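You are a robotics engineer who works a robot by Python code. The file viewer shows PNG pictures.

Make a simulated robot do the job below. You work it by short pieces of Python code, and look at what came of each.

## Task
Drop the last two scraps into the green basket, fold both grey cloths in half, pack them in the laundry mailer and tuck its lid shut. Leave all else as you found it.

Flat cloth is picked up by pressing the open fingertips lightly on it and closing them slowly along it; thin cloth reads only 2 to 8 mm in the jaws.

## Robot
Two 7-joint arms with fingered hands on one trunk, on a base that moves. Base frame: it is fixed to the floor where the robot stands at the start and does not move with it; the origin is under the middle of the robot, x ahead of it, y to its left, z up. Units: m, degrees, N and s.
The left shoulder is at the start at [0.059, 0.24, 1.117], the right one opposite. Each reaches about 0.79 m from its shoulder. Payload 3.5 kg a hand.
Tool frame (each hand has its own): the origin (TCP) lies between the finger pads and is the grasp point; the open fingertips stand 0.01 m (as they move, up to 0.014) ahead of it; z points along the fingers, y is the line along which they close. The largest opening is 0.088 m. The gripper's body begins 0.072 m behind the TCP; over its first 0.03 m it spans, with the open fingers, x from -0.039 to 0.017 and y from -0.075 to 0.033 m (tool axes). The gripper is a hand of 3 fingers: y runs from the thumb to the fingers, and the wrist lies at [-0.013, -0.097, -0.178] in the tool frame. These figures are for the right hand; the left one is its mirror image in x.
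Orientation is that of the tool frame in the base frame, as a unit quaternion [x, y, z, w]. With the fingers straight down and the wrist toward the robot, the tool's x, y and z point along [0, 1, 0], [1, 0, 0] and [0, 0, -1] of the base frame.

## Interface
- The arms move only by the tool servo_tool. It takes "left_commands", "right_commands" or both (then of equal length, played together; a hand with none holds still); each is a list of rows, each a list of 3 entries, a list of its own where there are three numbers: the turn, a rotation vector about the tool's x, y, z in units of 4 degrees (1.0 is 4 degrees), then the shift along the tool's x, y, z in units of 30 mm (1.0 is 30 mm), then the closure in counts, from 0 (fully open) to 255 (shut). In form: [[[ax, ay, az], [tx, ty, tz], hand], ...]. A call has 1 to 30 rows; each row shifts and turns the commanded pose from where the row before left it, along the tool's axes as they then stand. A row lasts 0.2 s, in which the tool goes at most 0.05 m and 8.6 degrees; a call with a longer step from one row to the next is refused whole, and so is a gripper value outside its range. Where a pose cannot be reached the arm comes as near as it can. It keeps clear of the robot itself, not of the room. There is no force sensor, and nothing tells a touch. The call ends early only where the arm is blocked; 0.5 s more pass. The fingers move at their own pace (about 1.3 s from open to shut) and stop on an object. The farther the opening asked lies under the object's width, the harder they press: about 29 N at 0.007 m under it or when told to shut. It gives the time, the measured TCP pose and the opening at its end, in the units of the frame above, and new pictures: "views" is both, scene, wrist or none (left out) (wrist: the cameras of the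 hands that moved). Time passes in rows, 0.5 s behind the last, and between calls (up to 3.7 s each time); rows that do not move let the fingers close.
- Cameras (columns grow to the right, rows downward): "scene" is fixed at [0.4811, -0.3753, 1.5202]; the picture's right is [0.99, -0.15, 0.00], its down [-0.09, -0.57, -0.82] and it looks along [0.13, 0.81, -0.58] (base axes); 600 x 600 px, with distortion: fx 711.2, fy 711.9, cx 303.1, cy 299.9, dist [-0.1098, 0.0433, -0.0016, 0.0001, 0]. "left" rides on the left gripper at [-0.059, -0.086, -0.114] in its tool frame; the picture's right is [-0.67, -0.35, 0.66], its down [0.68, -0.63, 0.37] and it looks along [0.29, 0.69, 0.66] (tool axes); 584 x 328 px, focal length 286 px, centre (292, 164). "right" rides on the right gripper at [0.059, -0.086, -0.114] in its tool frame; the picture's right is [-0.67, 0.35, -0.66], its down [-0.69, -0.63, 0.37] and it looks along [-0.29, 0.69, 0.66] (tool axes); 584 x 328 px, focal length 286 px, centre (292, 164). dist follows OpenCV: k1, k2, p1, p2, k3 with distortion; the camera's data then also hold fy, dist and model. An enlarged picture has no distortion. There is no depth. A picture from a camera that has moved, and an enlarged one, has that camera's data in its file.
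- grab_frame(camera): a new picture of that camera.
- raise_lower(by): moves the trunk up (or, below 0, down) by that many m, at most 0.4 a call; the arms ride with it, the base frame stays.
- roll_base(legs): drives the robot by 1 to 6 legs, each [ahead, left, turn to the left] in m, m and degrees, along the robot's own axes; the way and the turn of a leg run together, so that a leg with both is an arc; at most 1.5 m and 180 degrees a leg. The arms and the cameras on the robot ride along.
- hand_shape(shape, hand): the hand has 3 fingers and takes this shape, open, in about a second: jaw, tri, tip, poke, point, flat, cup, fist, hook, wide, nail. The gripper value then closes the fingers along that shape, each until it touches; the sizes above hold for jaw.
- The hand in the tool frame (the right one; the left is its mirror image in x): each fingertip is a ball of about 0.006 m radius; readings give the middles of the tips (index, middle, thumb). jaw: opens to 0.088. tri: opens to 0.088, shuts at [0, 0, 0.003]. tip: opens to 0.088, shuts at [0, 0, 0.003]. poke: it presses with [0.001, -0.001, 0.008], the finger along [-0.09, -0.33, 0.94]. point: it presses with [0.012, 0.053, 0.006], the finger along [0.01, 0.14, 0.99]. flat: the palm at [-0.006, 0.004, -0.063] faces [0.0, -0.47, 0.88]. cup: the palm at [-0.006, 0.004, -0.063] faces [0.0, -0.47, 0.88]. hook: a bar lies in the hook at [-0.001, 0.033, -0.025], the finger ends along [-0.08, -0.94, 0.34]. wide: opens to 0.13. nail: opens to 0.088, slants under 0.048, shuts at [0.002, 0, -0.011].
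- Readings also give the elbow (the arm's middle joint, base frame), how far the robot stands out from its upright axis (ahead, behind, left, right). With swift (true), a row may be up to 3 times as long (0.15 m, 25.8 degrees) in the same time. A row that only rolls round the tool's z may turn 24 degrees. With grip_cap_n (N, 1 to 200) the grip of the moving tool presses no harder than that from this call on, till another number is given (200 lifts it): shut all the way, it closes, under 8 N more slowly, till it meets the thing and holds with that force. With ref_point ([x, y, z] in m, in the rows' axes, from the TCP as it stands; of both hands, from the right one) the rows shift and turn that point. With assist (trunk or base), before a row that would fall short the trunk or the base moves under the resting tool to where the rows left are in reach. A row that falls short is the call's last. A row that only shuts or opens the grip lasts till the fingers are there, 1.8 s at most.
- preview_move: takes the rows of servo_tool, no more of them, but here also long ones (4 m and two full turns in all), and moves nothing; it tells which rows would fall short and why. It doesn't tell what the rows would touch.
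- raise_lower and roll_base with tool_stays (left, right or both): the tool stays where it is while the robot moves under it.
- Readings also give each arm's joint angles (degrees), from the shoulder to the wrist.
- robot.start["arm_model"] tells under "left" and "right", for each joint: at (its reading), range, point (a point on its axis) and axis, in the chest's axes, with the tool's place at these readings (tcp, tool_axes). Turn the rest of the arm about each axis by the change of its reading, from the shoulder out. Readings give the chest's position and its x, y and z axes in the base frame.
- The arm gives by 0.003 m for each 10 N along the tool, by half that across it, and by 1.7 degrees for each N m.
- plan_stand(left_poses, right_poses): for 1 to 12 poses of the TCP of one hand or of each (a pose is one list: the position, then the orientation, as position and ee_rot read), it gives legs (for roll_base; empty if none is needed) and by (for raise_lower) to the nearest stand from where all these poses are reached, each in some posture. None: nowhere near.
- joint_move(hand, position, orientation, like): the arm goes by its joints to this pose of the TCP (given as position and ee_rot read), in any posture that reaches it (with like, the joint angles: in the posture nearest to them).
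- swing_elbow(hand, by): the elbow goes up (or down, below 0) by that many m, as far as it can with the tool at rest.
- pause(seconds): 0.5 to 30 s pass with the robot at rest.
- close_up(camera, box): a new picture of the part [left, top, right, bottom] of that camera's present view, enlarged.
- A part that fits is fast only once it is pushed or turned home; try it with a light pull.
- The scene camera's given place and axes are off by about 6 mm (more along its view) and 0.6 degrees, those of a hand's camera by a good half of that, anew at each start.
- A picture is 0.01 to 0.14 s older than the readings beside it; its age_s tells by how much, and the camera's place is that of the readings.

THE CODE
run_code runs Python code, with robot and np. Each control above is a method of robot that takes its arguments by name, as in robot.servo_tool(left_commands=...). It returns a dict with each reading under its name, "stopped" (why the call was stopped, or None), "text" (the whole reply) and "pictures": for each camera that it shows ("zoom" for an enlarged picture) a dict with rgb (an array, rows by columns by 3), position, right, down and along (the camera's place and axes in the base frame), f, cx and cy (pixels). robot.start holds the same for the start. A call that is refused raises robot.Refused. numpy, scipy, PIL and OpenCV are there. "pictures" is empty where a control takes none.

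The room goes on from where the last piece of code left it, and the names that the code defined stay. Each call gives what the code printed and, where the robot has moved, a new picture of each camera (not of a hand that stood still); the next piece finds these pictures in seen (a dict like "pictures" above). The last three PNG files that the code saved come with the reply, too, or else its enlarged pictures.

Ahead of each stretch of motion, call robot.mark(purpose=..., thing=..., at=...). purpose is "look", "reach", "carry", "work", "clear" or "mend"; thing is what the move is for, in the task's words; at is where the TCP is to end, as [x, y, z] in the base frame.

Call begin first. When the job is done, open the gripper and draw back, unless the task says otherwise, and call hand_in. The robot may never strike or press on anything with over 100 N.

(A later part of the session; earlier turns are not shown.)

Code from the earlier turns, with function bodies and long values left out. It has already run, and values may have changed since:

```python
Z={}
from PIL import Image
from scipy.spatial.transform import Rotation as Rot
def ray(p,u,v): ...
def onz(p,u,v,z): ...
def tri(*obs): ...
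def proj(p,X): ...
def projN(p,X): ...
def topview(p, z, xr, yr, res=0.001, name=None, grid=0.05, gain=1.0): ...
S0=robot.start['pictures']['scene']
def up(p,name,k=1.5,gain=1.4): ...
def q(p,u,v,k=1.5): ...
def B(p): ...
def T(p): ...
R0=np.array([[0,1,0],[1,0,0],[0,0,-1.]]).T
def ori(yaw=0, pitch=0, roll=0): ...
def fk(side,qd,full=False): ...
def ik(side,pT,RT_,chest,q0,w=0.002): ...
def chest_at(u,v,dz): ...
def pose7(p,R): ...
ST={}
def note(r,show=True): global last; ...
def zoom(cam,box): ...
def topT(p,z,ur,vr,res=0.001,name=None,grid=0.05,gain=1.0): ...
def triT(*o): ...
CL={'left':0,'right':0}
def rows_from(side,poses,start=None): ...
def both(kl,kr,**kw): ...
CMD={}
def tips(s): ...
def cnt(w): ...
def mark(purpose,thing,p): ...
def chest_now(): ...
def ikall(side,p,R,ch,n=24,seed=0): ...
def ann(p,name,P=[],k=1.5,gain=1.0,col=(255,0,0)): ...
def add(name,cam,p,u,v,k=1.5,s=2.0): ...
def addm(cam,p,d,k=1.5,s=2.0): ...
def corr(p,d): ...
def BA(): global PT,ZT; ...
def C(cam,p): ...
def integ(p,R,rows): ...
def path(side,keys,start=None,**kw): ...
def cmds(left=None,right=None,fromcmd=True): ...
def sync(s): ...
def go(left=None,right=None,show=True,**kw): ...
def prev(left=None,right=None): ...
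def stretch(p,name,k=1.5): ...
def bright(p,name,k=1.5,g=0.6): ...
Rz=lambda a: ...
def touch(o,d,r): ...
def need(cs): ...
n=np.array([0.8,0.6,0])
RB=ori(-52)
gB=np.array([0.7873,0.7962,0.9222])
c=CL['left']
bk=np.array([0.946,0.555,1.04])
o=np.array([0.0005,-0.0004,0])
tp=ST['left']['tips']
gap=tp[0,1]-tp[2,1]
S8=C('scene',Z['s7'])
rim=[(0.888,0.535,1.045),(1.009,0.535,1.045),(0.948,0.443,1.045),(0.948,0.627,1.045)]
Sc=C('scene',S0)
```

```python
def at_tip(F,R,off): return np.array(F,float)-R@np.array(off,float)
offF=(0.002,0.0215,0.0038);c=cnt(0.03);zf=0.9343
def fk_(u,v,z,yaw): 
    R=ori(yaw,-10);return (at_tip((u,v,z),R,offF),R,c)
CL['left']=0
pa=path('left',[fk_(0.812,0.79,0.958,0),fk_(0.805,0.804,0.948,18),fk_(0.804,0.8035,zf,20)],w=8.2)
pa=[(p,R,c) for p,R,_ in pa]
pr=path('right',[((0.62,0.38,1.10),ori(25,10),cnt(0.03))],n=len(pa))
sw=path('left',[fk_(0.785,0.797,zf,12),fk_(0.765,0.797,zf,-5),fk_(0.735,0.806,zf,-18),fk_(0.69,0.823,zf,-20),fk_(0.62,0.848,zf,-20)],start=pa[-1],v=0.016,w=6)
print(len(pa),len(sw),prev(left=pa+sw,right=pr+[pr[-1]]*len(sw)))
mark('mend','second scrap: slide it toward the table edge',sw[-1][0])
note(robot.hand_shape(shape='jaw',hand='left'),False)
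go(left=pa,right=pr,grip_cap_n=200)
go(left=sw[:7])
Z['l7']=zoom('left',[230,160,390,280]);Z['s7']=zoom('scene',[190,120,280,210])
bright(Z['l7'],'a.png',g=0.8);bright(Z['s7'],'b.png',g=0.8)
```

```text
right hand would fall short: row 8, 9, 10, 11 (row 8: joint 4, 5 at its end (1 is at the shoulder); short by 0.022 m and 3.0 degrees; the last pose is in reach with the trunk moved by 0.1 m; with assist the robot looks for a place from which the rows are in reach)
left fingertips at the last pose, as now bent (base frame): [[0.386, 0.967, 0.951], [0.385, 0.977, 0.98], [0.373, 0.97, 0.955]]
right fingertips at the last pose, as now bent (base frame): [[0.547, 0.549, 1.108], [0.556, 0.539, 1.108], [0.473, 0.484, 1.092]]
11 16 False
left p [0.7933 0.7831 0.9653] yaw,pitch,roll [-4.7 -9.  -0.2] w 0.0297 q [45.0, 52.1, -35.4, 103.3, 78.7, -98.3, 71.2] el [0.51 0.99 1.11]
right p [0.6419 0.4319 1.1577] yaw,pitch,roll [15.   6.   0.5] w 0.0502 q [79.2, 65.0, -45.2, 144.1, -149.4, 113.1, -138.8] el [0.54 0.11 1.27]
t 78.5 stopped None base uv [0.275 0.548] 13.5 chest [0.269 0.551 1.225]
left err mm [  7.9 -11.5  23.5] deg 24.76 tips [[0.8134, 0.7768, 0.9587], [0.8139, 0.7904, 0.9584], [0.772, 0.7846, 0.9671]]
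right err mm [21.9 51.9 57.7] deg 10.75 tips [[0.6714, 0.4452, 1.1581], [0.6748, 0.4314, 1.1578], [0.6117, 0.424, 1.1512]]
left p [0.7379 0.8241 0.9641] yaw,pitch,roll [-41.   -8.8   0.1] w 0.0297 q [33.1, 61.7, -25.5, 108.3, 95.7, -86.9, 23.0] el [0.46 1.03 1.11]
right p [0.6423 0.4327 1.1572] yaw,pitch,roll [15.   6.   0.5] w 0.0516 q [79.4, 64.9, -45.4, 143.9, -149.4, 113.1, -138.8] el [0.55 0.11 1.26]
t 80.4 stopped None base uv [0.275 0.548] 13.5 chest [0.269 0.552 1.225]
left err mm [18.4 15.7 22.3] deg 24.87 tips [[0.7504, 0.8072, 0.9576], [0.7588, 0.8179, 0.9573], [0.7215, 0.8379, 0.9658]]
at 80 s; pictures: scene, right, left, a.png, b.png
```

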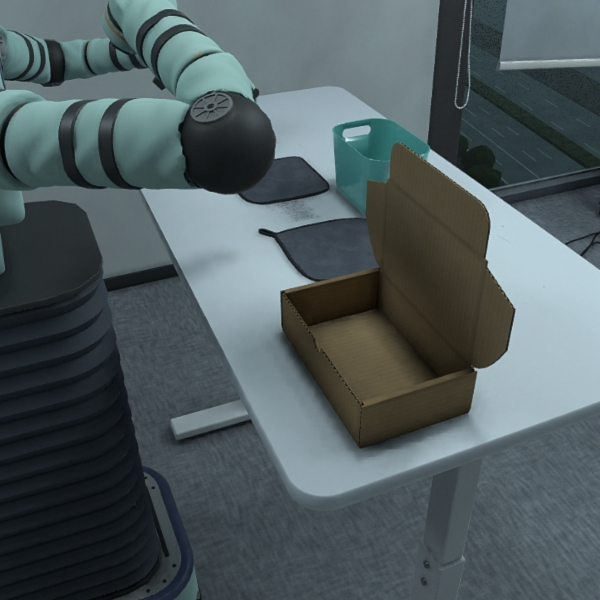

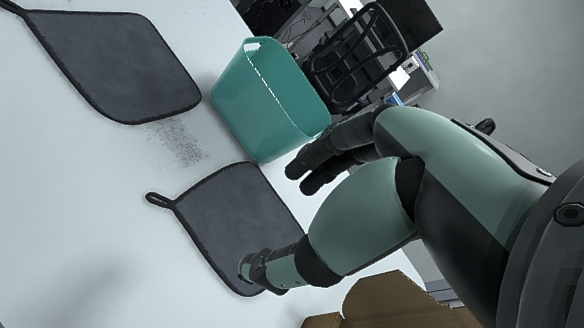

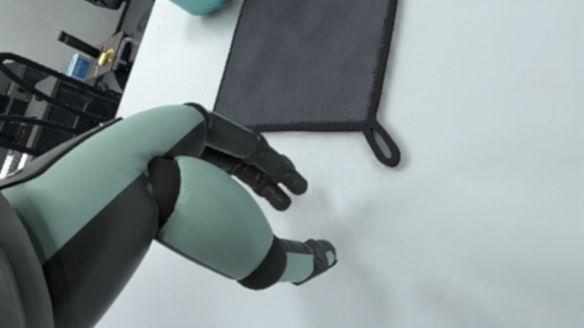

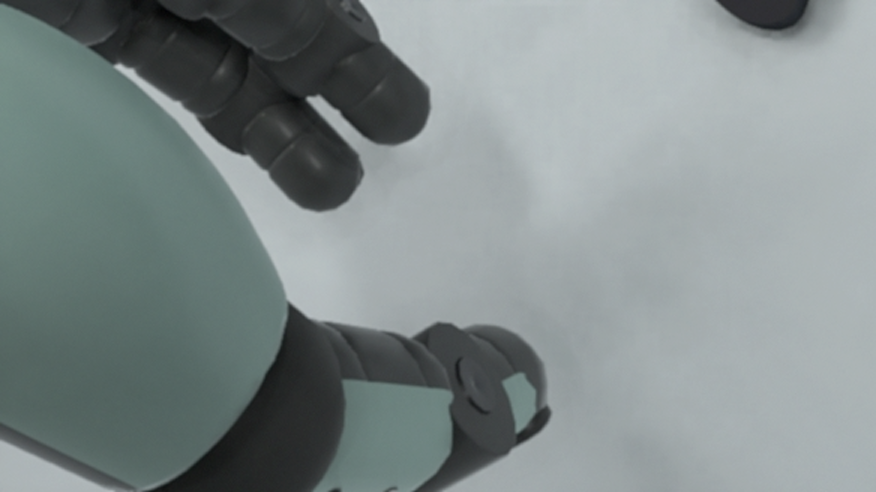

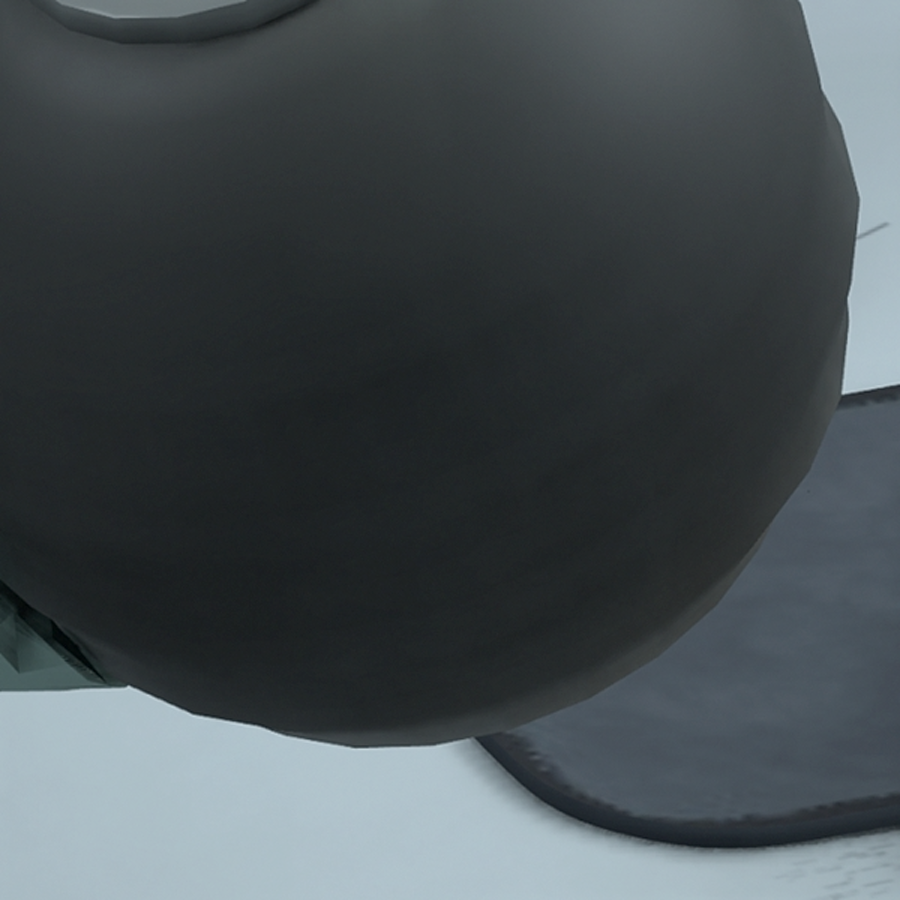

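```python
sync('left');sync('right')
def go(left=None,right=None,show=True,check=True,**kw):
    a=cmds(left,right)
    if check:
        t=robot.preview_move(**a)['text']
        if 'every row is in reach' not in t: raise RuntimeError(t)
    r=robot.servo_tool(**a,**kw);note(r,False);bad=False
    for s,ps in (('left',left),('right',right)):
        if ps is not None:
            CL[s]=ps[-1][2];CMD[s]=(np.array(ps[-1][0]),ps[-1][1])
            e=(ST[s]['p']-ps[-1][0])*1000;an=np.degrees(Rot.from_matrix(ST[s]['R'].T@ps[-1][1]).magnitude())
            if show:
                eu=Rot.from_matrix(ST[s]['R']@R0.T).as_euler('yxz',degrees=True)
                print(s,'p',ST[s]['p'].round(4),'ypr',np.array([eu[2],-eu[0],eu[1]]).round(1),'w',ST[s]['w'],'err',e.round(1),round(an,1),'q',ST[s]['q'],'el',ST[s]['el'].round(2),'\n   tips',tips(s).round(4).tolist())
            if np.linalg.norm(e)>12 or an>5: bad=True
    if r['stopped'] or bad:
        for s,ps in (('left',left),('right',right)):
            if ps is not None: sync(s)
        raise RuntimeError('short or stopped: '+r['text'])
    return r
pa=path('left',[fk_(0.80,0.808,0.956,-5),fk_(0.805,0.804,0.946,18),fk_(0.804,0.8035,zf,20)],w=8.2)
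mark('mend','second scrap: slide it toward the table edge',sw[-1][0])
go(left=pa)
Z['l6']=zoom('left',[230,160,390,280]);bright(Z['l6'],'a.png',g=0.8)
sw=path('left',[fk_(0.785,0.797,zf,12),fk_(0.765,0.797,zf,-5),fk_(0.735,0.806,zf,-18),fk_(0.69,0.823,zf,-20),fk_(0.62,0.848,zf,-20)],v=0.016,w=6)
go(left=sw[:7])
Z['l7']=zoom('left',[230,160,390,280]);bright(Z['l7'],'b.png',g=0.8)
```

```text
left p [0.7869 0.7964 0.941 ] ypr [ 20.  -10.   -0.1] w 0.0299 err [ 1.5  1.8 -0.8] 0.1 q [44.9, 50.9, -39.7, 103.4, 75.1, -108.4, 101.7] el [0.52 0.98 1.1 ] 
   tips [[0.8077, 0.799, 0.9341], [0.8024, 0.8116, 0.9338], [0.7669, 0.7888, 0.9431]]
left p [0.7209 0.8087 0.942 ] ypr [-16.1  -9.7   0.4] w 0.0299 err [1.5 0.3 0.2] 0.5 q [32.8, 62.6, -33.2, 116.9, 79.5, -88.6, 60.1] el [0.45 1.03 1.11] 
   tips [[0.7393, 0.7986, 0.9351], [0.7424, 0.8119, 0.9349], [0.7003, 0.8143, 0.944]]
at 84 s; pictures: scene, left, a.png, b.png
```

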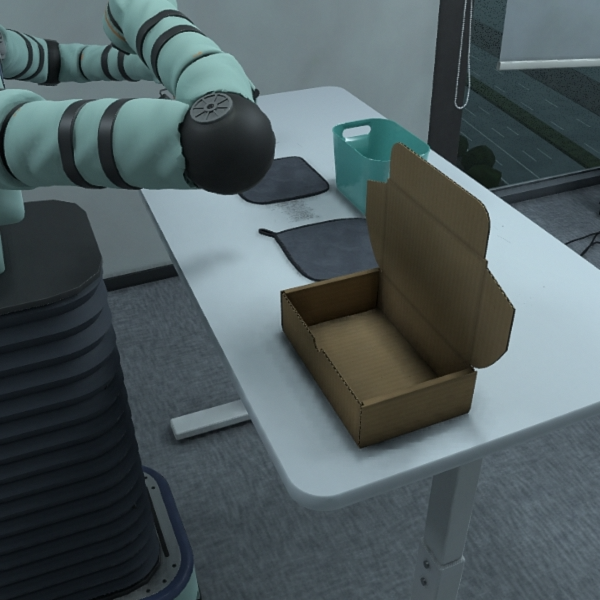

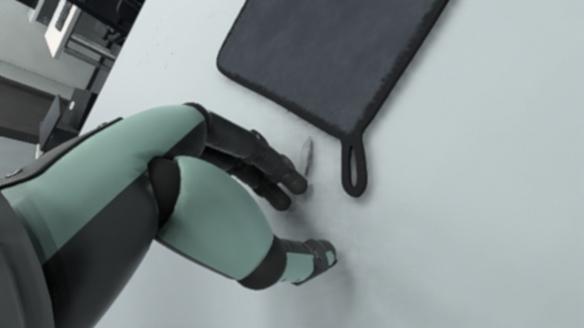

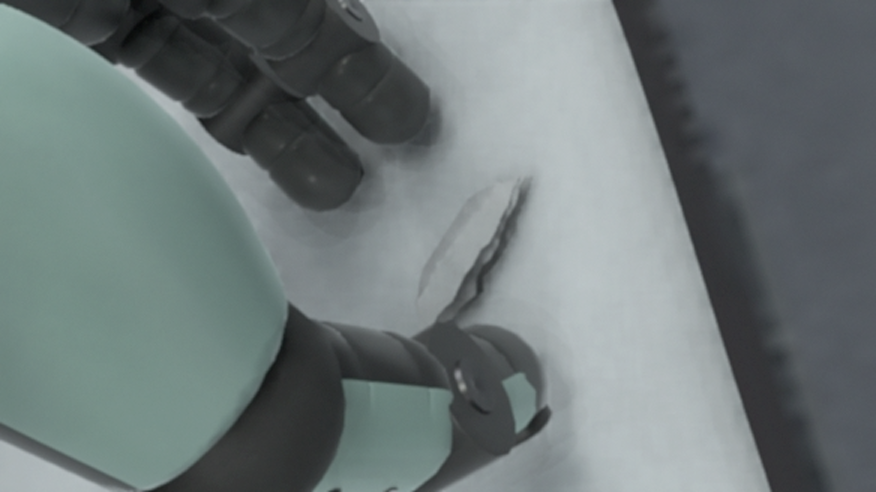

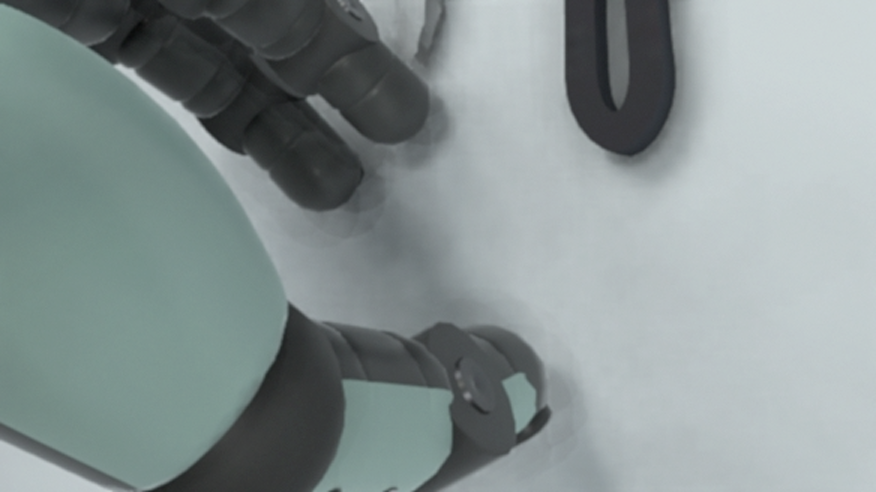

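```python
Z['l7']=zoom('left',[250,110,390,220]);L8=C('left',Z['l7'])
a=ann(L8,None,gain=1.1);b=topT(L8,0.931,(0.69,0.79),(0.745,0.83),0.0002,grid=0.01)
Image.fromarray(a).save('a.png');Image.fromarray(b).save('b.png')
```

```text
at 84 s; pictures: a.png, b.png
```

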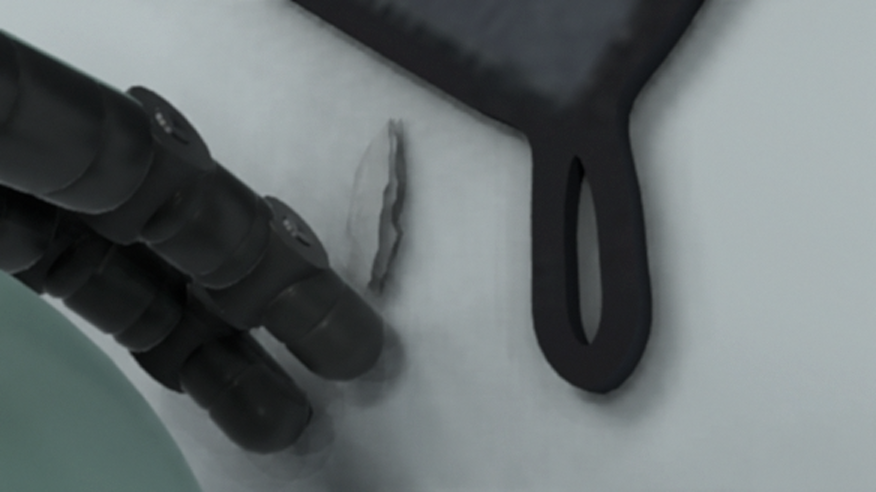

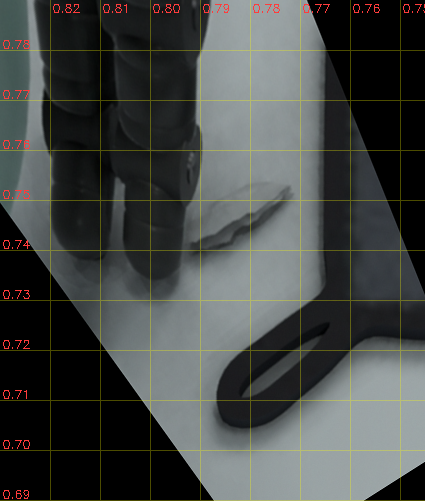

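```python
offM=(0.0012,0,0.003)
def mk(u,v,z,yaw,c): 
    R=ori(yaw,-6);return (at_tip((u,v,z),R,offM),R,c)
zc=0.9345;c=cnt(0.012)
pa=path('left',[(CMD['left'][0]+[0.002,0,0.012],None,None),mk(0.7475,0.783,0.948,29,c),mk(0.7475,0.783,zc,29,c)],w=8.2,v=0.015)
pa=[(p,R,c) for p,R,_ in pa]
pa+=[pa[-1],(pa[-1][0],pa[-1][1],249)]
mark('mend','second scrap: slide it toward the table edge',(0.612,0.851,0.937))
go(left=pa)
Z['l6']=zoom('left',[250,170,390,280]);bright(Z['l6'],'a.png',g=0.8)
sw=path('left',[mk(0.753,0.801,zc,22,249),mk(0.738,0.817,zc,2,249),mk(0.71,0.825,zc,-14,249)],v=0.011,w=7)
go(left=sw)
Z['l7']=zoom('left',[250,150,400,280]);bright(Z['l7'],'b.png',g=0.8)
```

```text
left p [0.7492 0.7823 0.9383] ypr [29.  -5.6  0.3] w 0.0047 err [0.8 0.2 0.8] 0.5 q [43.4, 51.3, -44.0, 114.2, 74.8, -120.7, 125.2] el [0.51 0.99 1.09] 
   tips [[0.7565, 0.7801, 0.9365], [0.7508, 0.7937, 0.937], [0.7474, 0.7812, 0.9382]]
left p [0.7115 0.8249 0.9375] ypr [-14.   -6.2   0.3] w 0.0048 err [1.5 1.1 0. ] 0.3 q [29.2, 68.9, -34.1, 120.8, 73.7, -79.3, 61.5] el [0.43 1.05 1.13] 
   tips [[0.7161, 0.8184, 0.9354], [0.721, 0.8327, 0.9345], [0.7084, 0.8257, 0.9363]]
at 90 s; pictures: scene, left, a.png, b.png
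```

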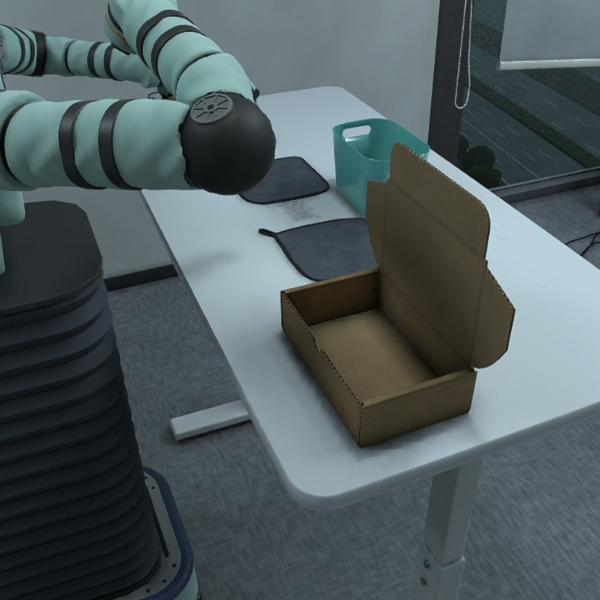

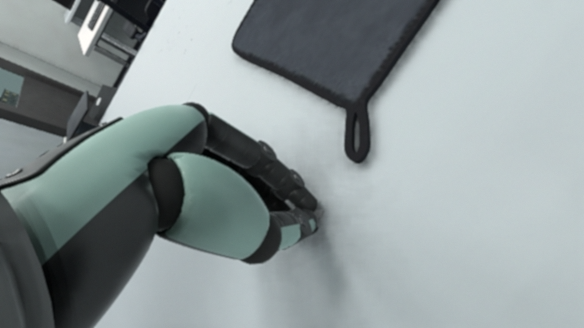

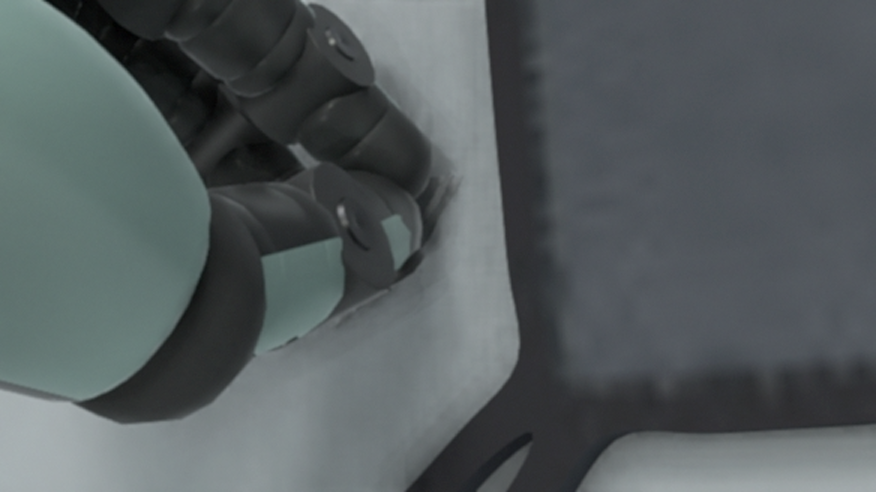

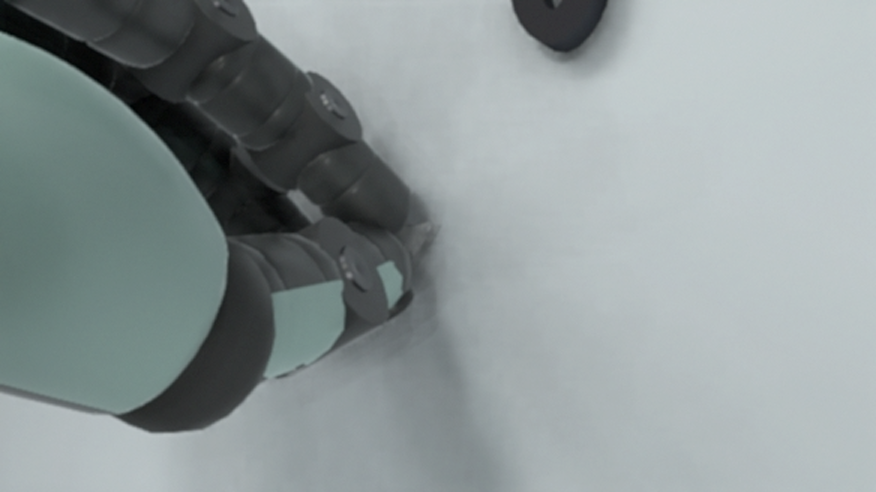

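```python
sw=path('left',[mk(0.605,0.851,zc,-14,249)],v=0.018)
go(left=sw)
mark('clear','second scrap',(0.63,0.835,0.975))
p0=CMD['left'][0];R=CMD['left'][1];c=cnt(0.04)
go(left=[(p0,R,c),(p0+[0,0,0.012],R,c),(p0+[0,0,0.035],R,c)])
Z['l7']=zoom('left',[270,160,470,320]);L8=C('left',Z['l7'])
a=ann(L8,None,gain=1.1);b=topT(C('left',robot.grab_frame(camera='left')['pictures']['left']),0.930,(0.50,0.68),(0.72,0.90),0.0003,grid=0.01)
Image.fromarray(a).save('a.png');Image.fromarray(b).save('b.png')
```

```text
left p [0.6053 0.8513 0.937 ] ypr [-13.9  -6.2   0.2] w 0.0044 err [ 0.3  1.5 -0.5] 0.3 q [6.3, 86.9, -24.5, 139.2, 65.0, -65.7, 67.4] el [0.35 1.09 1.19] 
   tips [[0.609, 0.8453, 0.9332], [0.6134, 0.858, 0.9343], [0.6022, 0.8521, 0.9358]]
left p [0.6045 0.8512 0.9734] ypr [-14.   -6.2   0.3] w 0.0414 err [-0.5  1.4  0.9] 0.3 q [6.6, 93.0, -19.3, 141.8, 72.2, -65.3, 68.3] el [0.35 1.09 1.23] 
   tips [[0.6281, 0.84, 0.9674], [0.6311, 0.8539, 0.9673], [0.5785, 0.8577, 0.9729]]
at 94 s; pictures: scene, left, a.png, b.png
```

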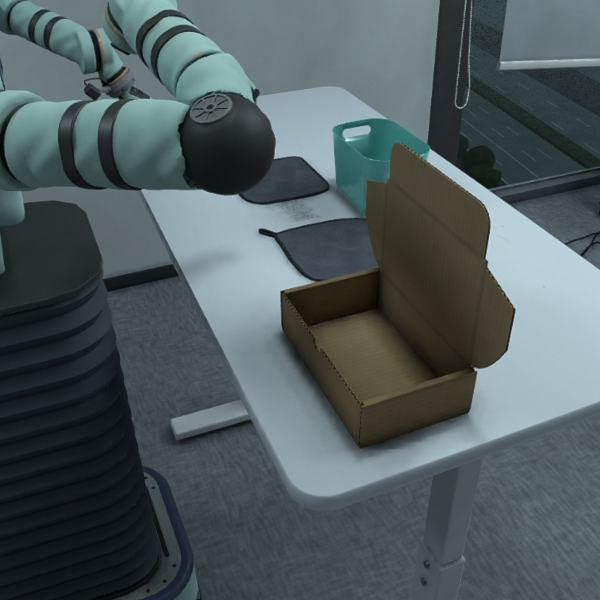

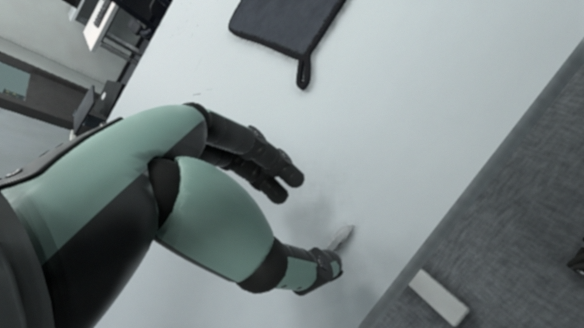

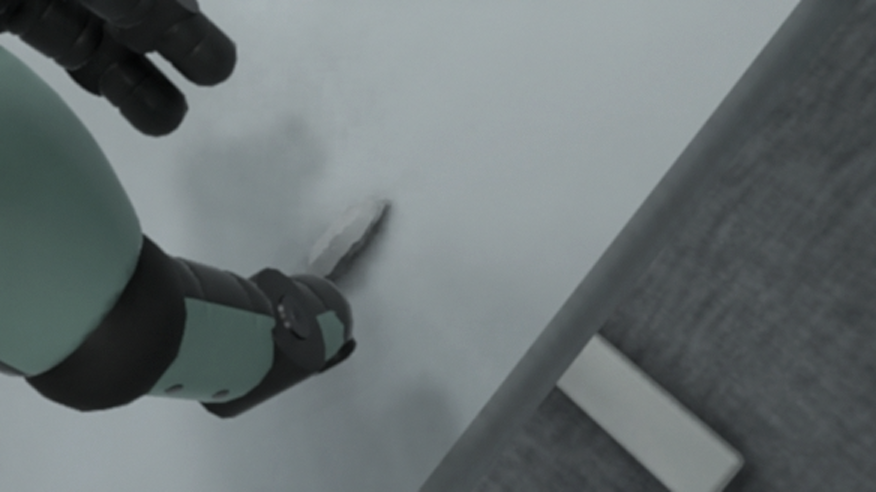

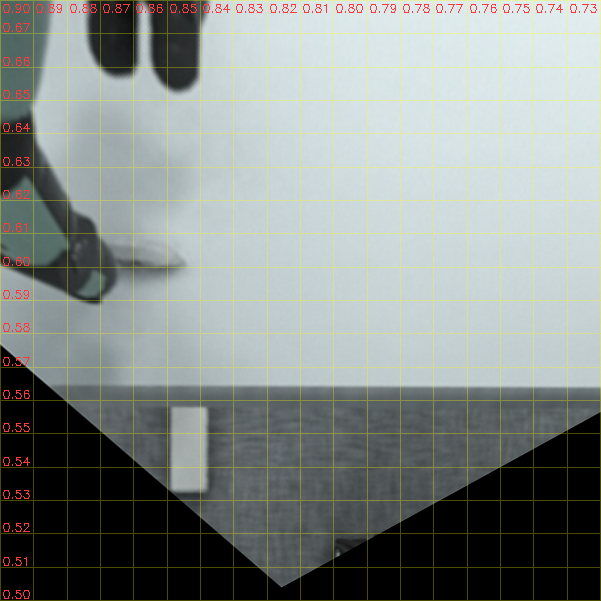

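```python
RK=ori(0,17);c=cnt(0.04)
pa=path('left',[((0.73,0.70,1.05),ori(-8,6),c),((0.855,0.555,1.085),RK,c),((0.884,0.536,1.068),RK,c)],v=0.047)
mark('reach','green basket',(0.8935,0.536,1.0))
go(left=pa)
Lp_=C('left',robot.grab_frame(camera='left')['pictures']['left'])
rim=[(0.888,v,1.045) for v in (0.48,0.51,0.535,0.56)]+[(1.009,0.535,1.045),(0.948,0.443,1.045)]
ann(Lp_,'a.png',rim+list(tips('left')),k=1.6)
Z['s7']=zoom('scene',[290,50,450,230]);ann(C('scene',Z['s7']),'b.png',rim+list(tips('left')));
```

```text
left p [0.8869 0.5351 1.0669] ypr [ 0.1 16.9  0.5] w 0.041 err [ 2.9 -0.9 -1.1] 0.5 q [75.3, 21.4, -55.3, 83.4, 51.5, -99.2, 98.2] el [0.62 0.8  1.16] 
   tips [[0.9128, 0.53, 1.0714], [0.9124, 0.5442, 1.0712], [0.8624, 0.5351, 1.0559]]
at 97 s; pictures: scene, left, a.png, b.png
```

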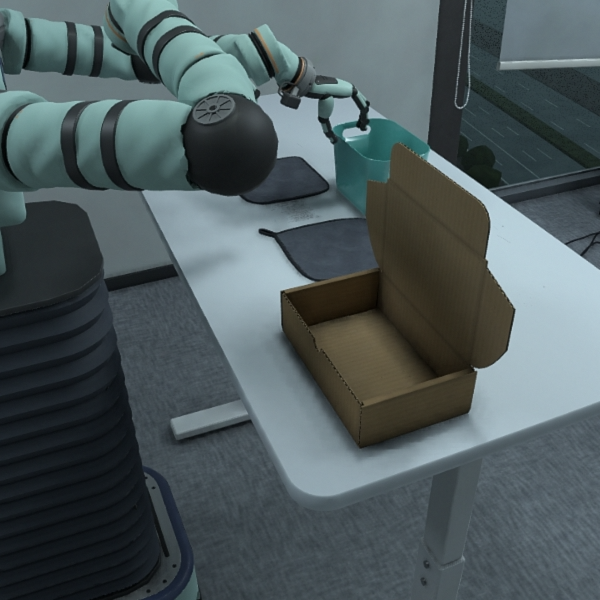

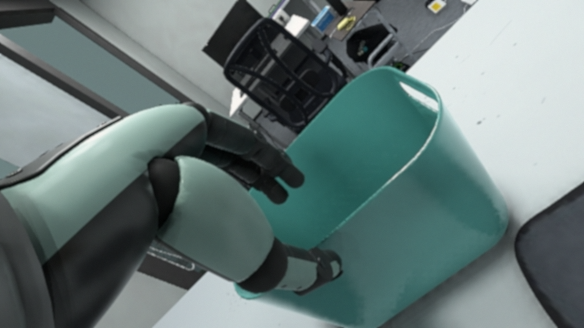

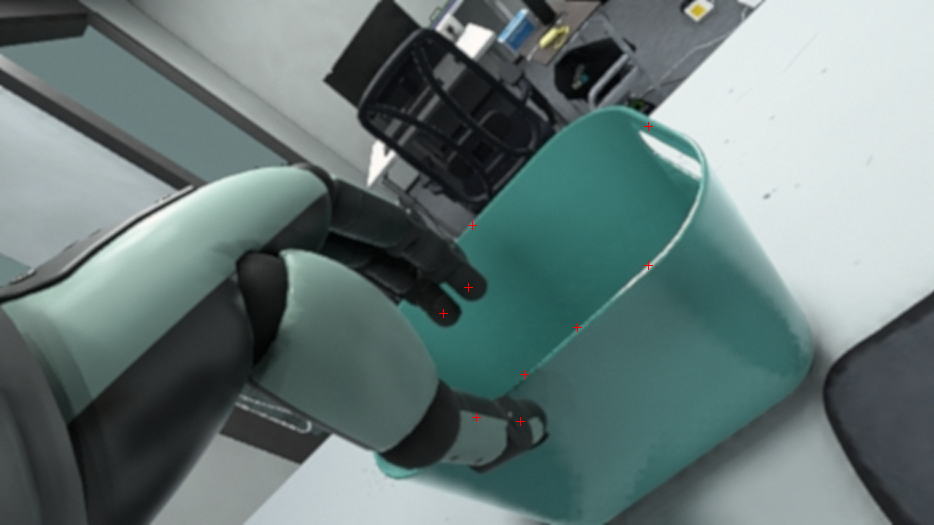

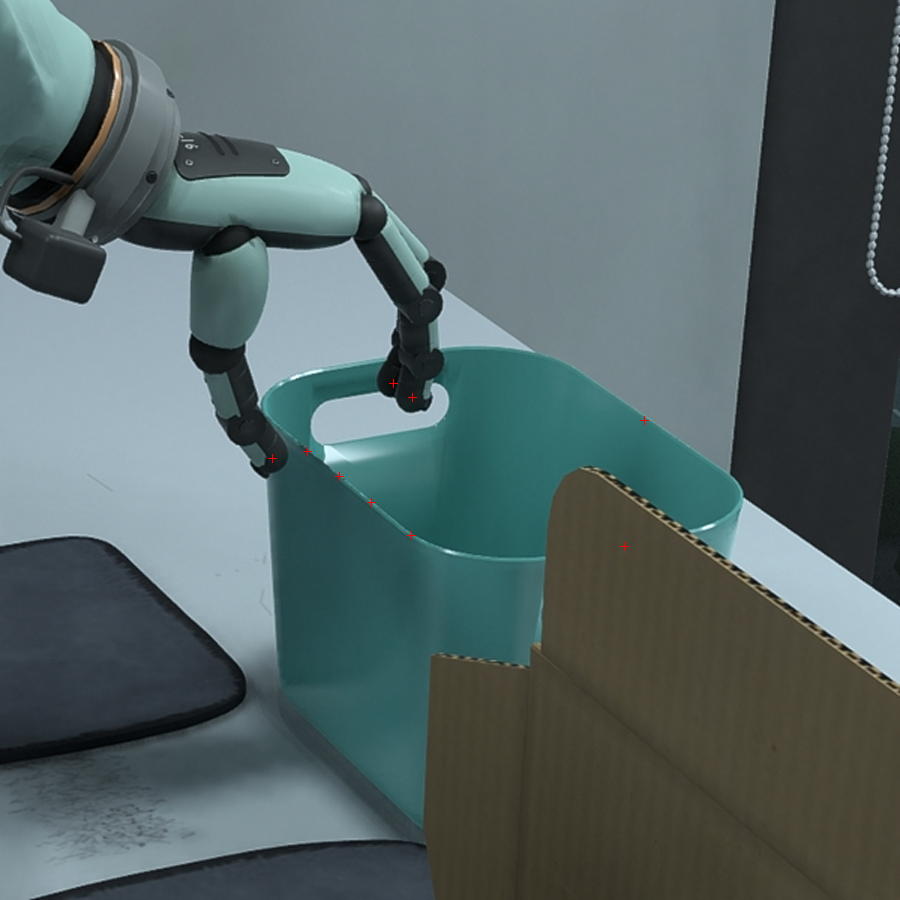

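```python
gK=np.array([0.8925,0.536,1.002]);c=CL['left']
pa=path('left',[(gK,RK,c)],v=0.03)
go(left=pa+[(gK,RK,255),(gK,RK,255)],grip_cap_n=20)
mark('carry','green basket',gK+[-0.01,0,0.045])
go(left=[(gK+[0,0,0.008],RK,255),(gK+[-0.002,0,0.024],RK,255),(gK+[-0.01,0,0.045],RK,255)])
Z['s7']=zoom('scene',[290,50,450,230]);ann(C('scene',Z['s7']),'b.png',[np.array(x)+[-0.01,0,0.045] for x in rim]+list(tips('left')));
```

```text
left p [0.8931 0.5356 0.9993] ypr [ 0.1 16.9  0.4] w 0.0 err [ 0.6 -0.4 -2.7] 0.4 q [70.2, 19.7, -59.4, 78.7, 42.4, -89.5, 97.1] el [0.61 0.8  1.13] 
   tips [[0.8975, 0.5323, 0.9959], [0.8987, 0.5443, 0.9977], [0.8886, 0.5361, 0.9957]]
left p [0.884  0.5367 1.0459] ypr [-0.1 17.   0.4] w 0.0 err [ 1.5  0.7 -1.1] 0.4 q [72.6, 21.4, -56.2, 83.6, 48.4, -96.9, 98.0] el [0.61 0.81 1.15] 
   tips [[0.8884, 0.5333, 1.0425], [0.8896, 0.5454, 1.0443], [0.8795, 0.5372, 1.0423]]
at 102 s; pictures: scene, left, b.png
```

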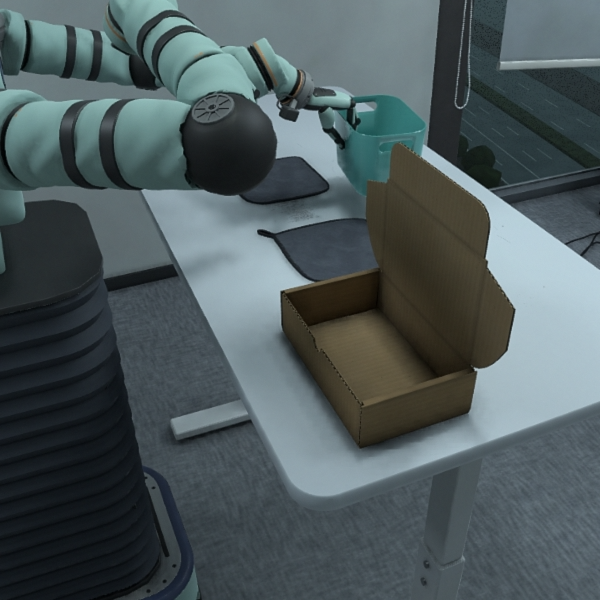

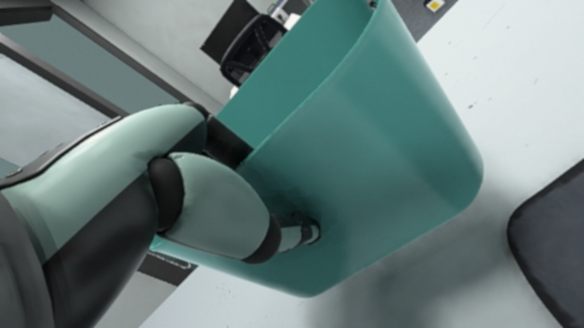

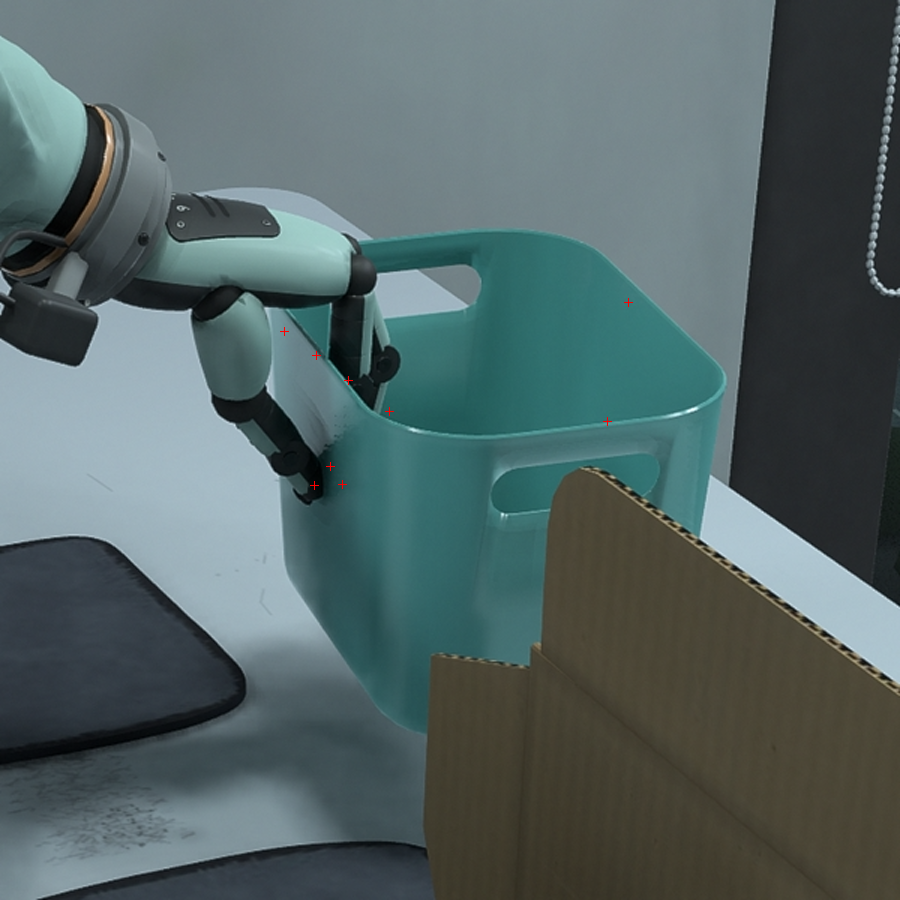

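```python
RK2=ori(-55,17);eK=np.array([0.4775,0.882,0.835])
p1=path('left',[((0.78,0.68,1.055),ori(-20,17),255),((0.60,0.88,1.05),ori(-48,17),255),((0.44,0.985,1.035),RK2,255)],v=0.04,w=5)
p2=path('left',[((0.413,0.985,0.99),RK2,255),((0.412,0.975,0.86),RK2,255),((0.425,0.955,0.836),RK2,255)],v=0.035,start=p1[-1])
p3=path('left',[(eK,RK2,255)],v=0.025,start=p2[-1])
RP=ori(70,0)
r2=path('right',[((0.66,0.62,1.08),ori(45,3),249),((0.635,0.82,0.99),RP,249),((0.628,0.855,0.965),RP,249)],v=0.047,n=len(p2)+len(p3)+2)
print(len(p1),len(p2),len(p3),len(path('right',[((0.66,0.62,1.08),ori(45,3),249),((0.635,0.82,0.99),RP,249),((0.628,0.855,0.965),RP,249)],v=0.047)))
print(prev(left=p1+p2+p3));print(prev(right=r2))
```

```text
17 8 5 11
True
right hand would fall short: row 5, 6, 7, 8, 9, 10, 11, 12, 13, 14, 15 (row 5: the arm would meet the other arm; short by 0.022 m and 3.0 degrees; no clear posture reaches the last pose from here; it does with the base 0.071 m ahead and 0.071 to the left; it does with the tool turned by [23.0, 19.0, 0.0] degrees about the base axes; with assist the robot looks for a place from which the rows are in reach)
right fingertips at the last pose, as now bent (base frame): [[0.405, 1.011, 0.964], [0.419, 1.009, 0.964], [0.403, 0.947, 0.964]]
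False
at 102 s; pictures: scene
```

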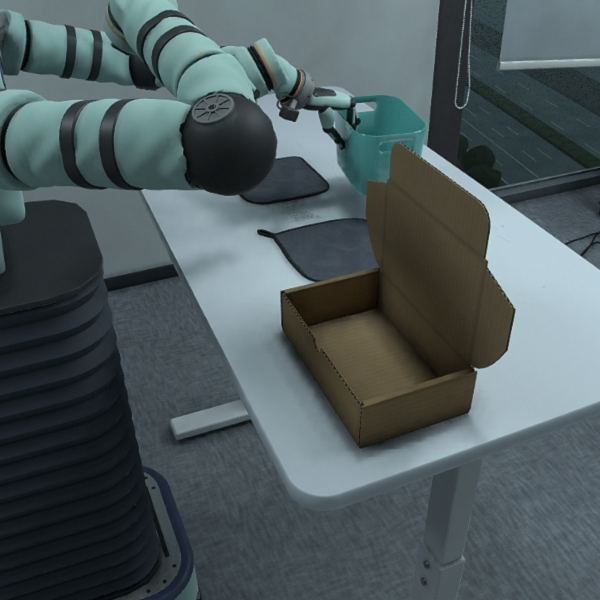

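```python
mark('carry','green basket, to catch the second scrap',eK)
p12=path('left',[((0.78,0.68,1.055),ori(-20,17),255),((0.60,0.88,1.05),ori(-48,17),255),((0.44,0.985,1.04),RK2,255),((0.413,0.985,0.99),RK2,255),((0.412,0.975,0.86),RK2,255),((0.42,0.965,0.836),RK2,255)],v=0.04,w=5)
go(left=p12)
print(prev(right=r2))
Lp_=C('left',robot.grab_frame(camera='left')['pictures']['left'])
ann(Lp_,'a.png',[(0.555,v,0.92) for v in np.arange(0.6,1.1,0.05)],k=1.6);
```

```text
left p [0.4203 0.9679 0.8379] ypr [-55.1  16.6  -0.1] w 0.0 err [0.3 2.9 1.9] 0.4 q [-35.9, 23.3, 38.6, 107.7, 130.5, -108.4, -56.2] el [0.13 0.91 1.01] 
   tips [[0.4191, 0.9617, 0.8345], [0.4306, 0.9683, 0.8362], [0.4177, 0.9719, 0.8343]]
True
at 108 s; pictures: scene, left, a.png
```

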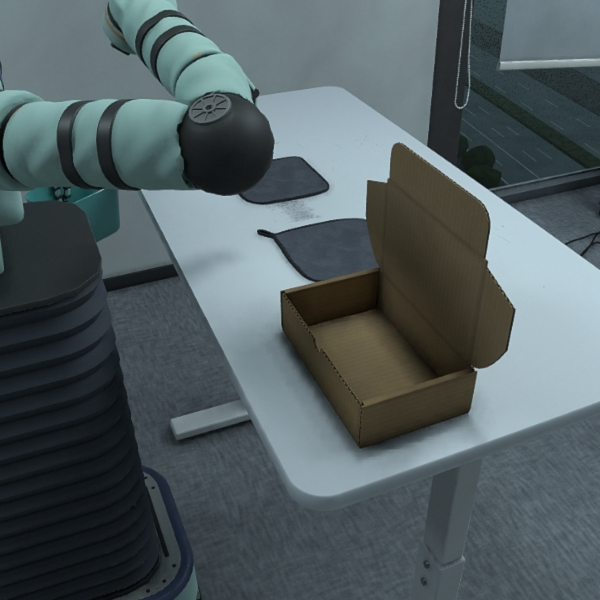

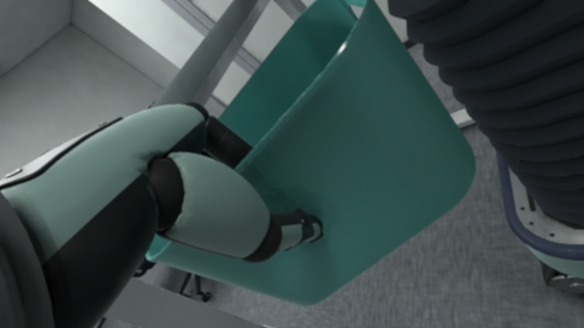

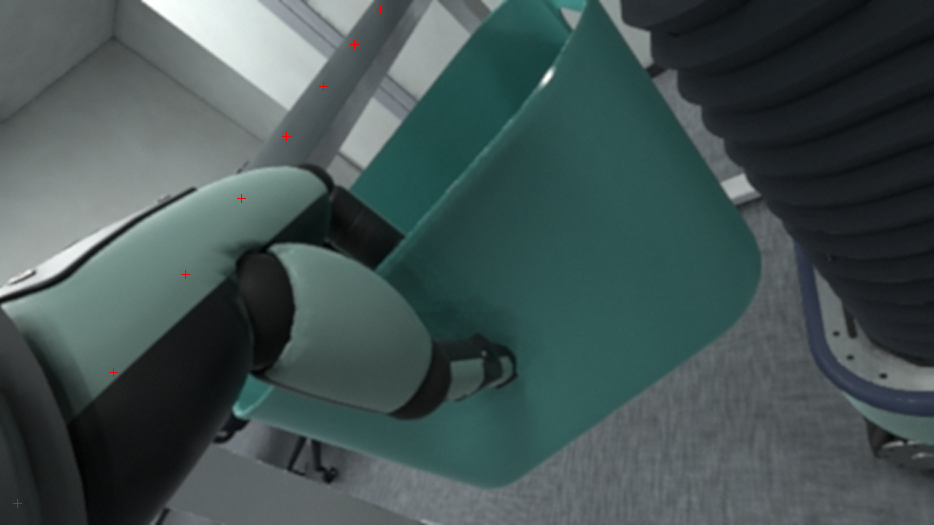

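```python
r2=path('right',[((0.66,0.62,1.08),ori(45,3),249),((0.635,0.82,0.99),RP,249),((0.628,0.855,0.965),RP,249)],v=0.045)
p3=path('left',[(eK,RK2,255)],n=len(r2))
mark('mend','second scrap into the green basket',(0.628,0.855,0.965))
go(left=p3,right=r2);print(ST['right']['tips'])
Rp_=C('right',robot.grab_frame(camera='right')['pictures']['right'])
ann(Rp_,'a.png',[(0.555,0.856,0.92),(0.6035,0.856,0.932),(0.545,0.856,0.88)]+list(tips('right')),k=1.6)
Z['r7']=zoom('right',[170,190,330,310]);b=topT(C('right',Z['r7']),0.931,(0.57,0.64),(0.82,0.89),0.00015,grid=0.01);Image.fromarray(b).save('b.png')
Z['s7']=zoom('scene',[0,90,220,310]);ann(C('scene',Z['s7']),'c.png',[(0.555,0.856,0.92),(0.6035,0.856,0.932),(0.545,0.856,0.88)]);
```

```text
left p [0.4792 0.8851 0.8366] ypr [-55.2  16.7  -0.2] w 0.0 err [1.7 3.1 1.6] 0.4 q [-30.2, 15.7, 29.3, 119.5, 114.5, -102.3, -47.0] el [0.15 0.88 0.98] 
   tips [[0.478, 0.8789, 0.8333], [0.4895, 0.8855, 0.8349], [0.4766, 0.8891, 0.833]]
right p [0.6284 0.854  0.9669] ypr [70.1 -0.1  0.2] w 0.0013 err [ 0.4 -1.   1.9] 0.3 q [100.0, -9.2, -89.2, 62.8, -114.8, 46.4, -161.2] el [0.58 0.48 1.22] 
   tips [[0.6263, 0.8623, 0.9626], [0.6391, 0.8575, 0.9649], [0.625, 0.8464, 0.9645]]
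[[ 0.0048  0.0071  0.0043]
 [-0.0088  0.007   0.002 ]
 [ 0.0006 -0.0083  0.0024]]
at 111 s; pictures: scene, right, left, a.png, b.png, c.png
```

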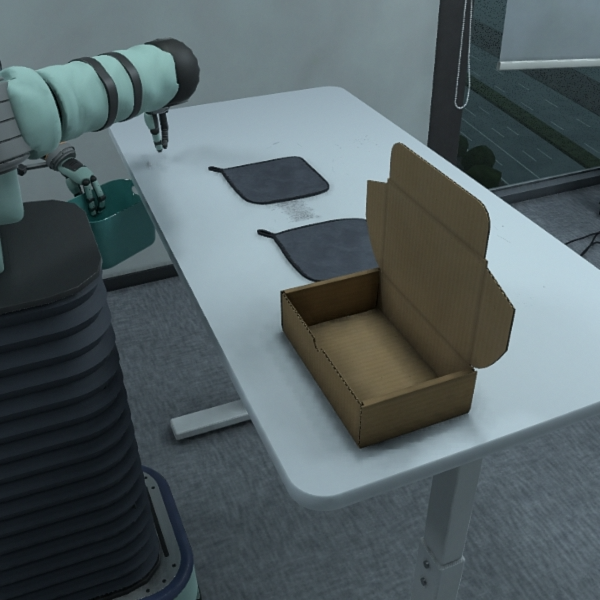

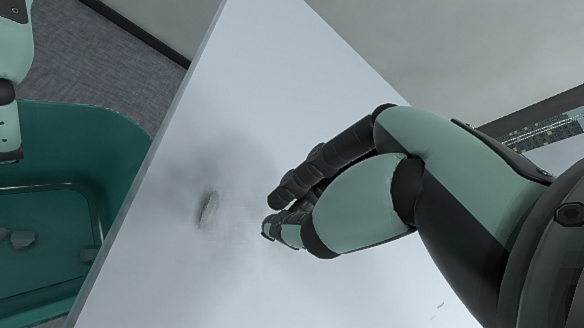

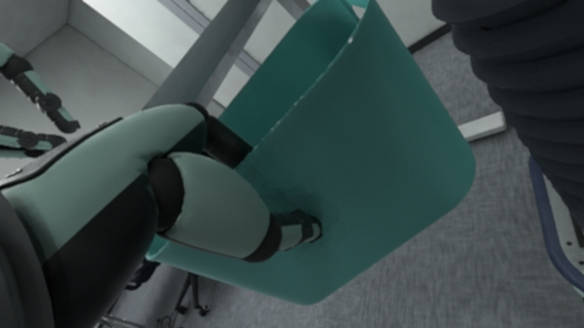

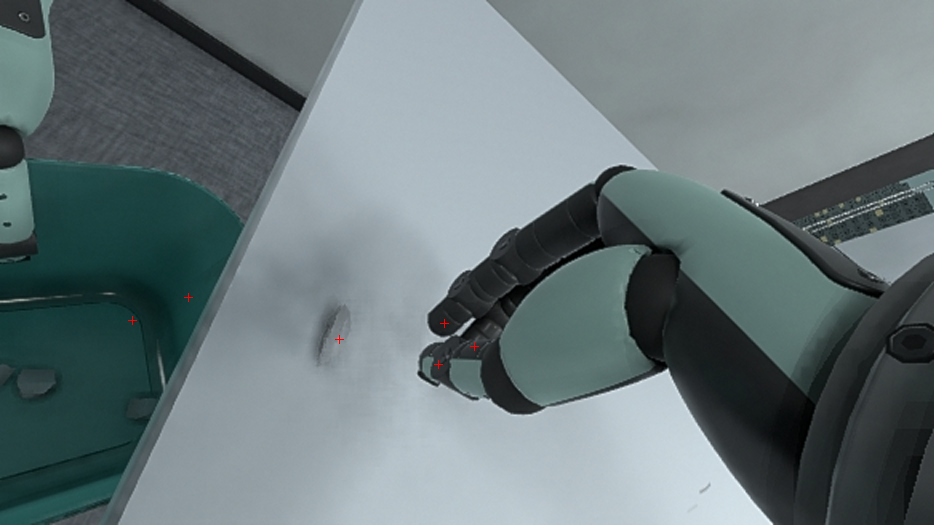

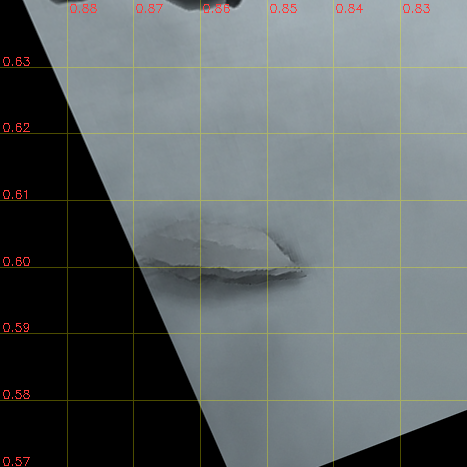

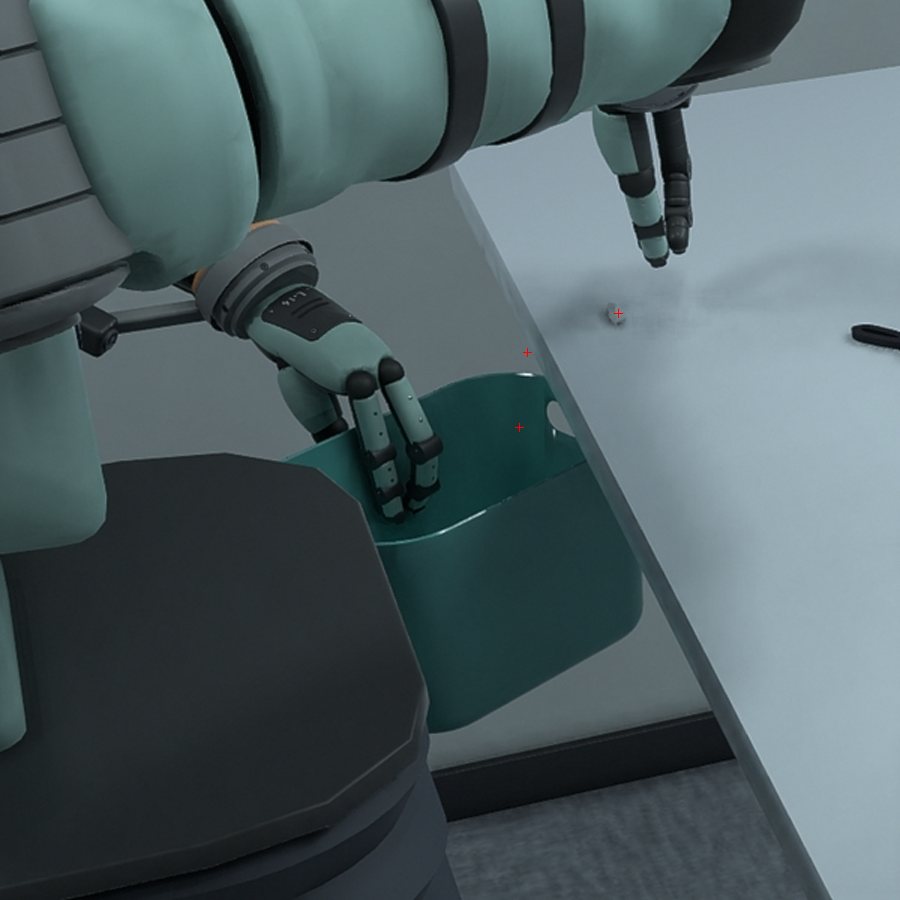

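```python
Rp_=C('right',robot.grab_frame(camera='right')['pictures']['right'])
print('rim at edge',[T(onz(*q(Rp_,u,v,1.6),0.875)).round(3) for u,v in [(243,222),(108,508),(150,167),(0,520)]])
pa=path('right',[((0.622,0.857,0.945),RP,249),((0.617,0.857,0.9378),RP,249)],v=0.012)
pa+=[(np.array([u,0.857,0.9378]),RP,249) for u in (0.609,0.60,0.59,0.58,0.572,0.565,0.559,0.554)]
mark('work','second scrap into the green basket',(0.554,0.857,0.9378))
go(right=pa)
Z['r7']=zoom('right',[60,100,400,328]);bright(Z['r7'],'a.png',g=0.7)
Z['s7']=zoom('scene',[60,110,200,280]);bright(Z['s7'],'b.png',g=0.7)
```

```text
rim at edge [array([0.565, 0.917, 0.875]), array([0.565, 0.797, 0.875]), array([0.523, 0.922, 0.875]), array([0.541, 0.791, 0.875])]
right p [0.5558 0.8574 0.9398] ypr [70.  -0.   0.1] w 0.0013 err [1.8 0.4 2. ] 0.1 q [99.3, -11.8, -91.6, 73.9, -131.5, 49.7, -141.2] el [0.57 0.49 1.21] 
   tips [[0.5537, 0.8657, 0.9355], [0.5664, 0.8609, 0.9378], [0.5524, 0.8498, 0.9374]]
at 114 s; pictures: scene, right, a.png, b.png
```

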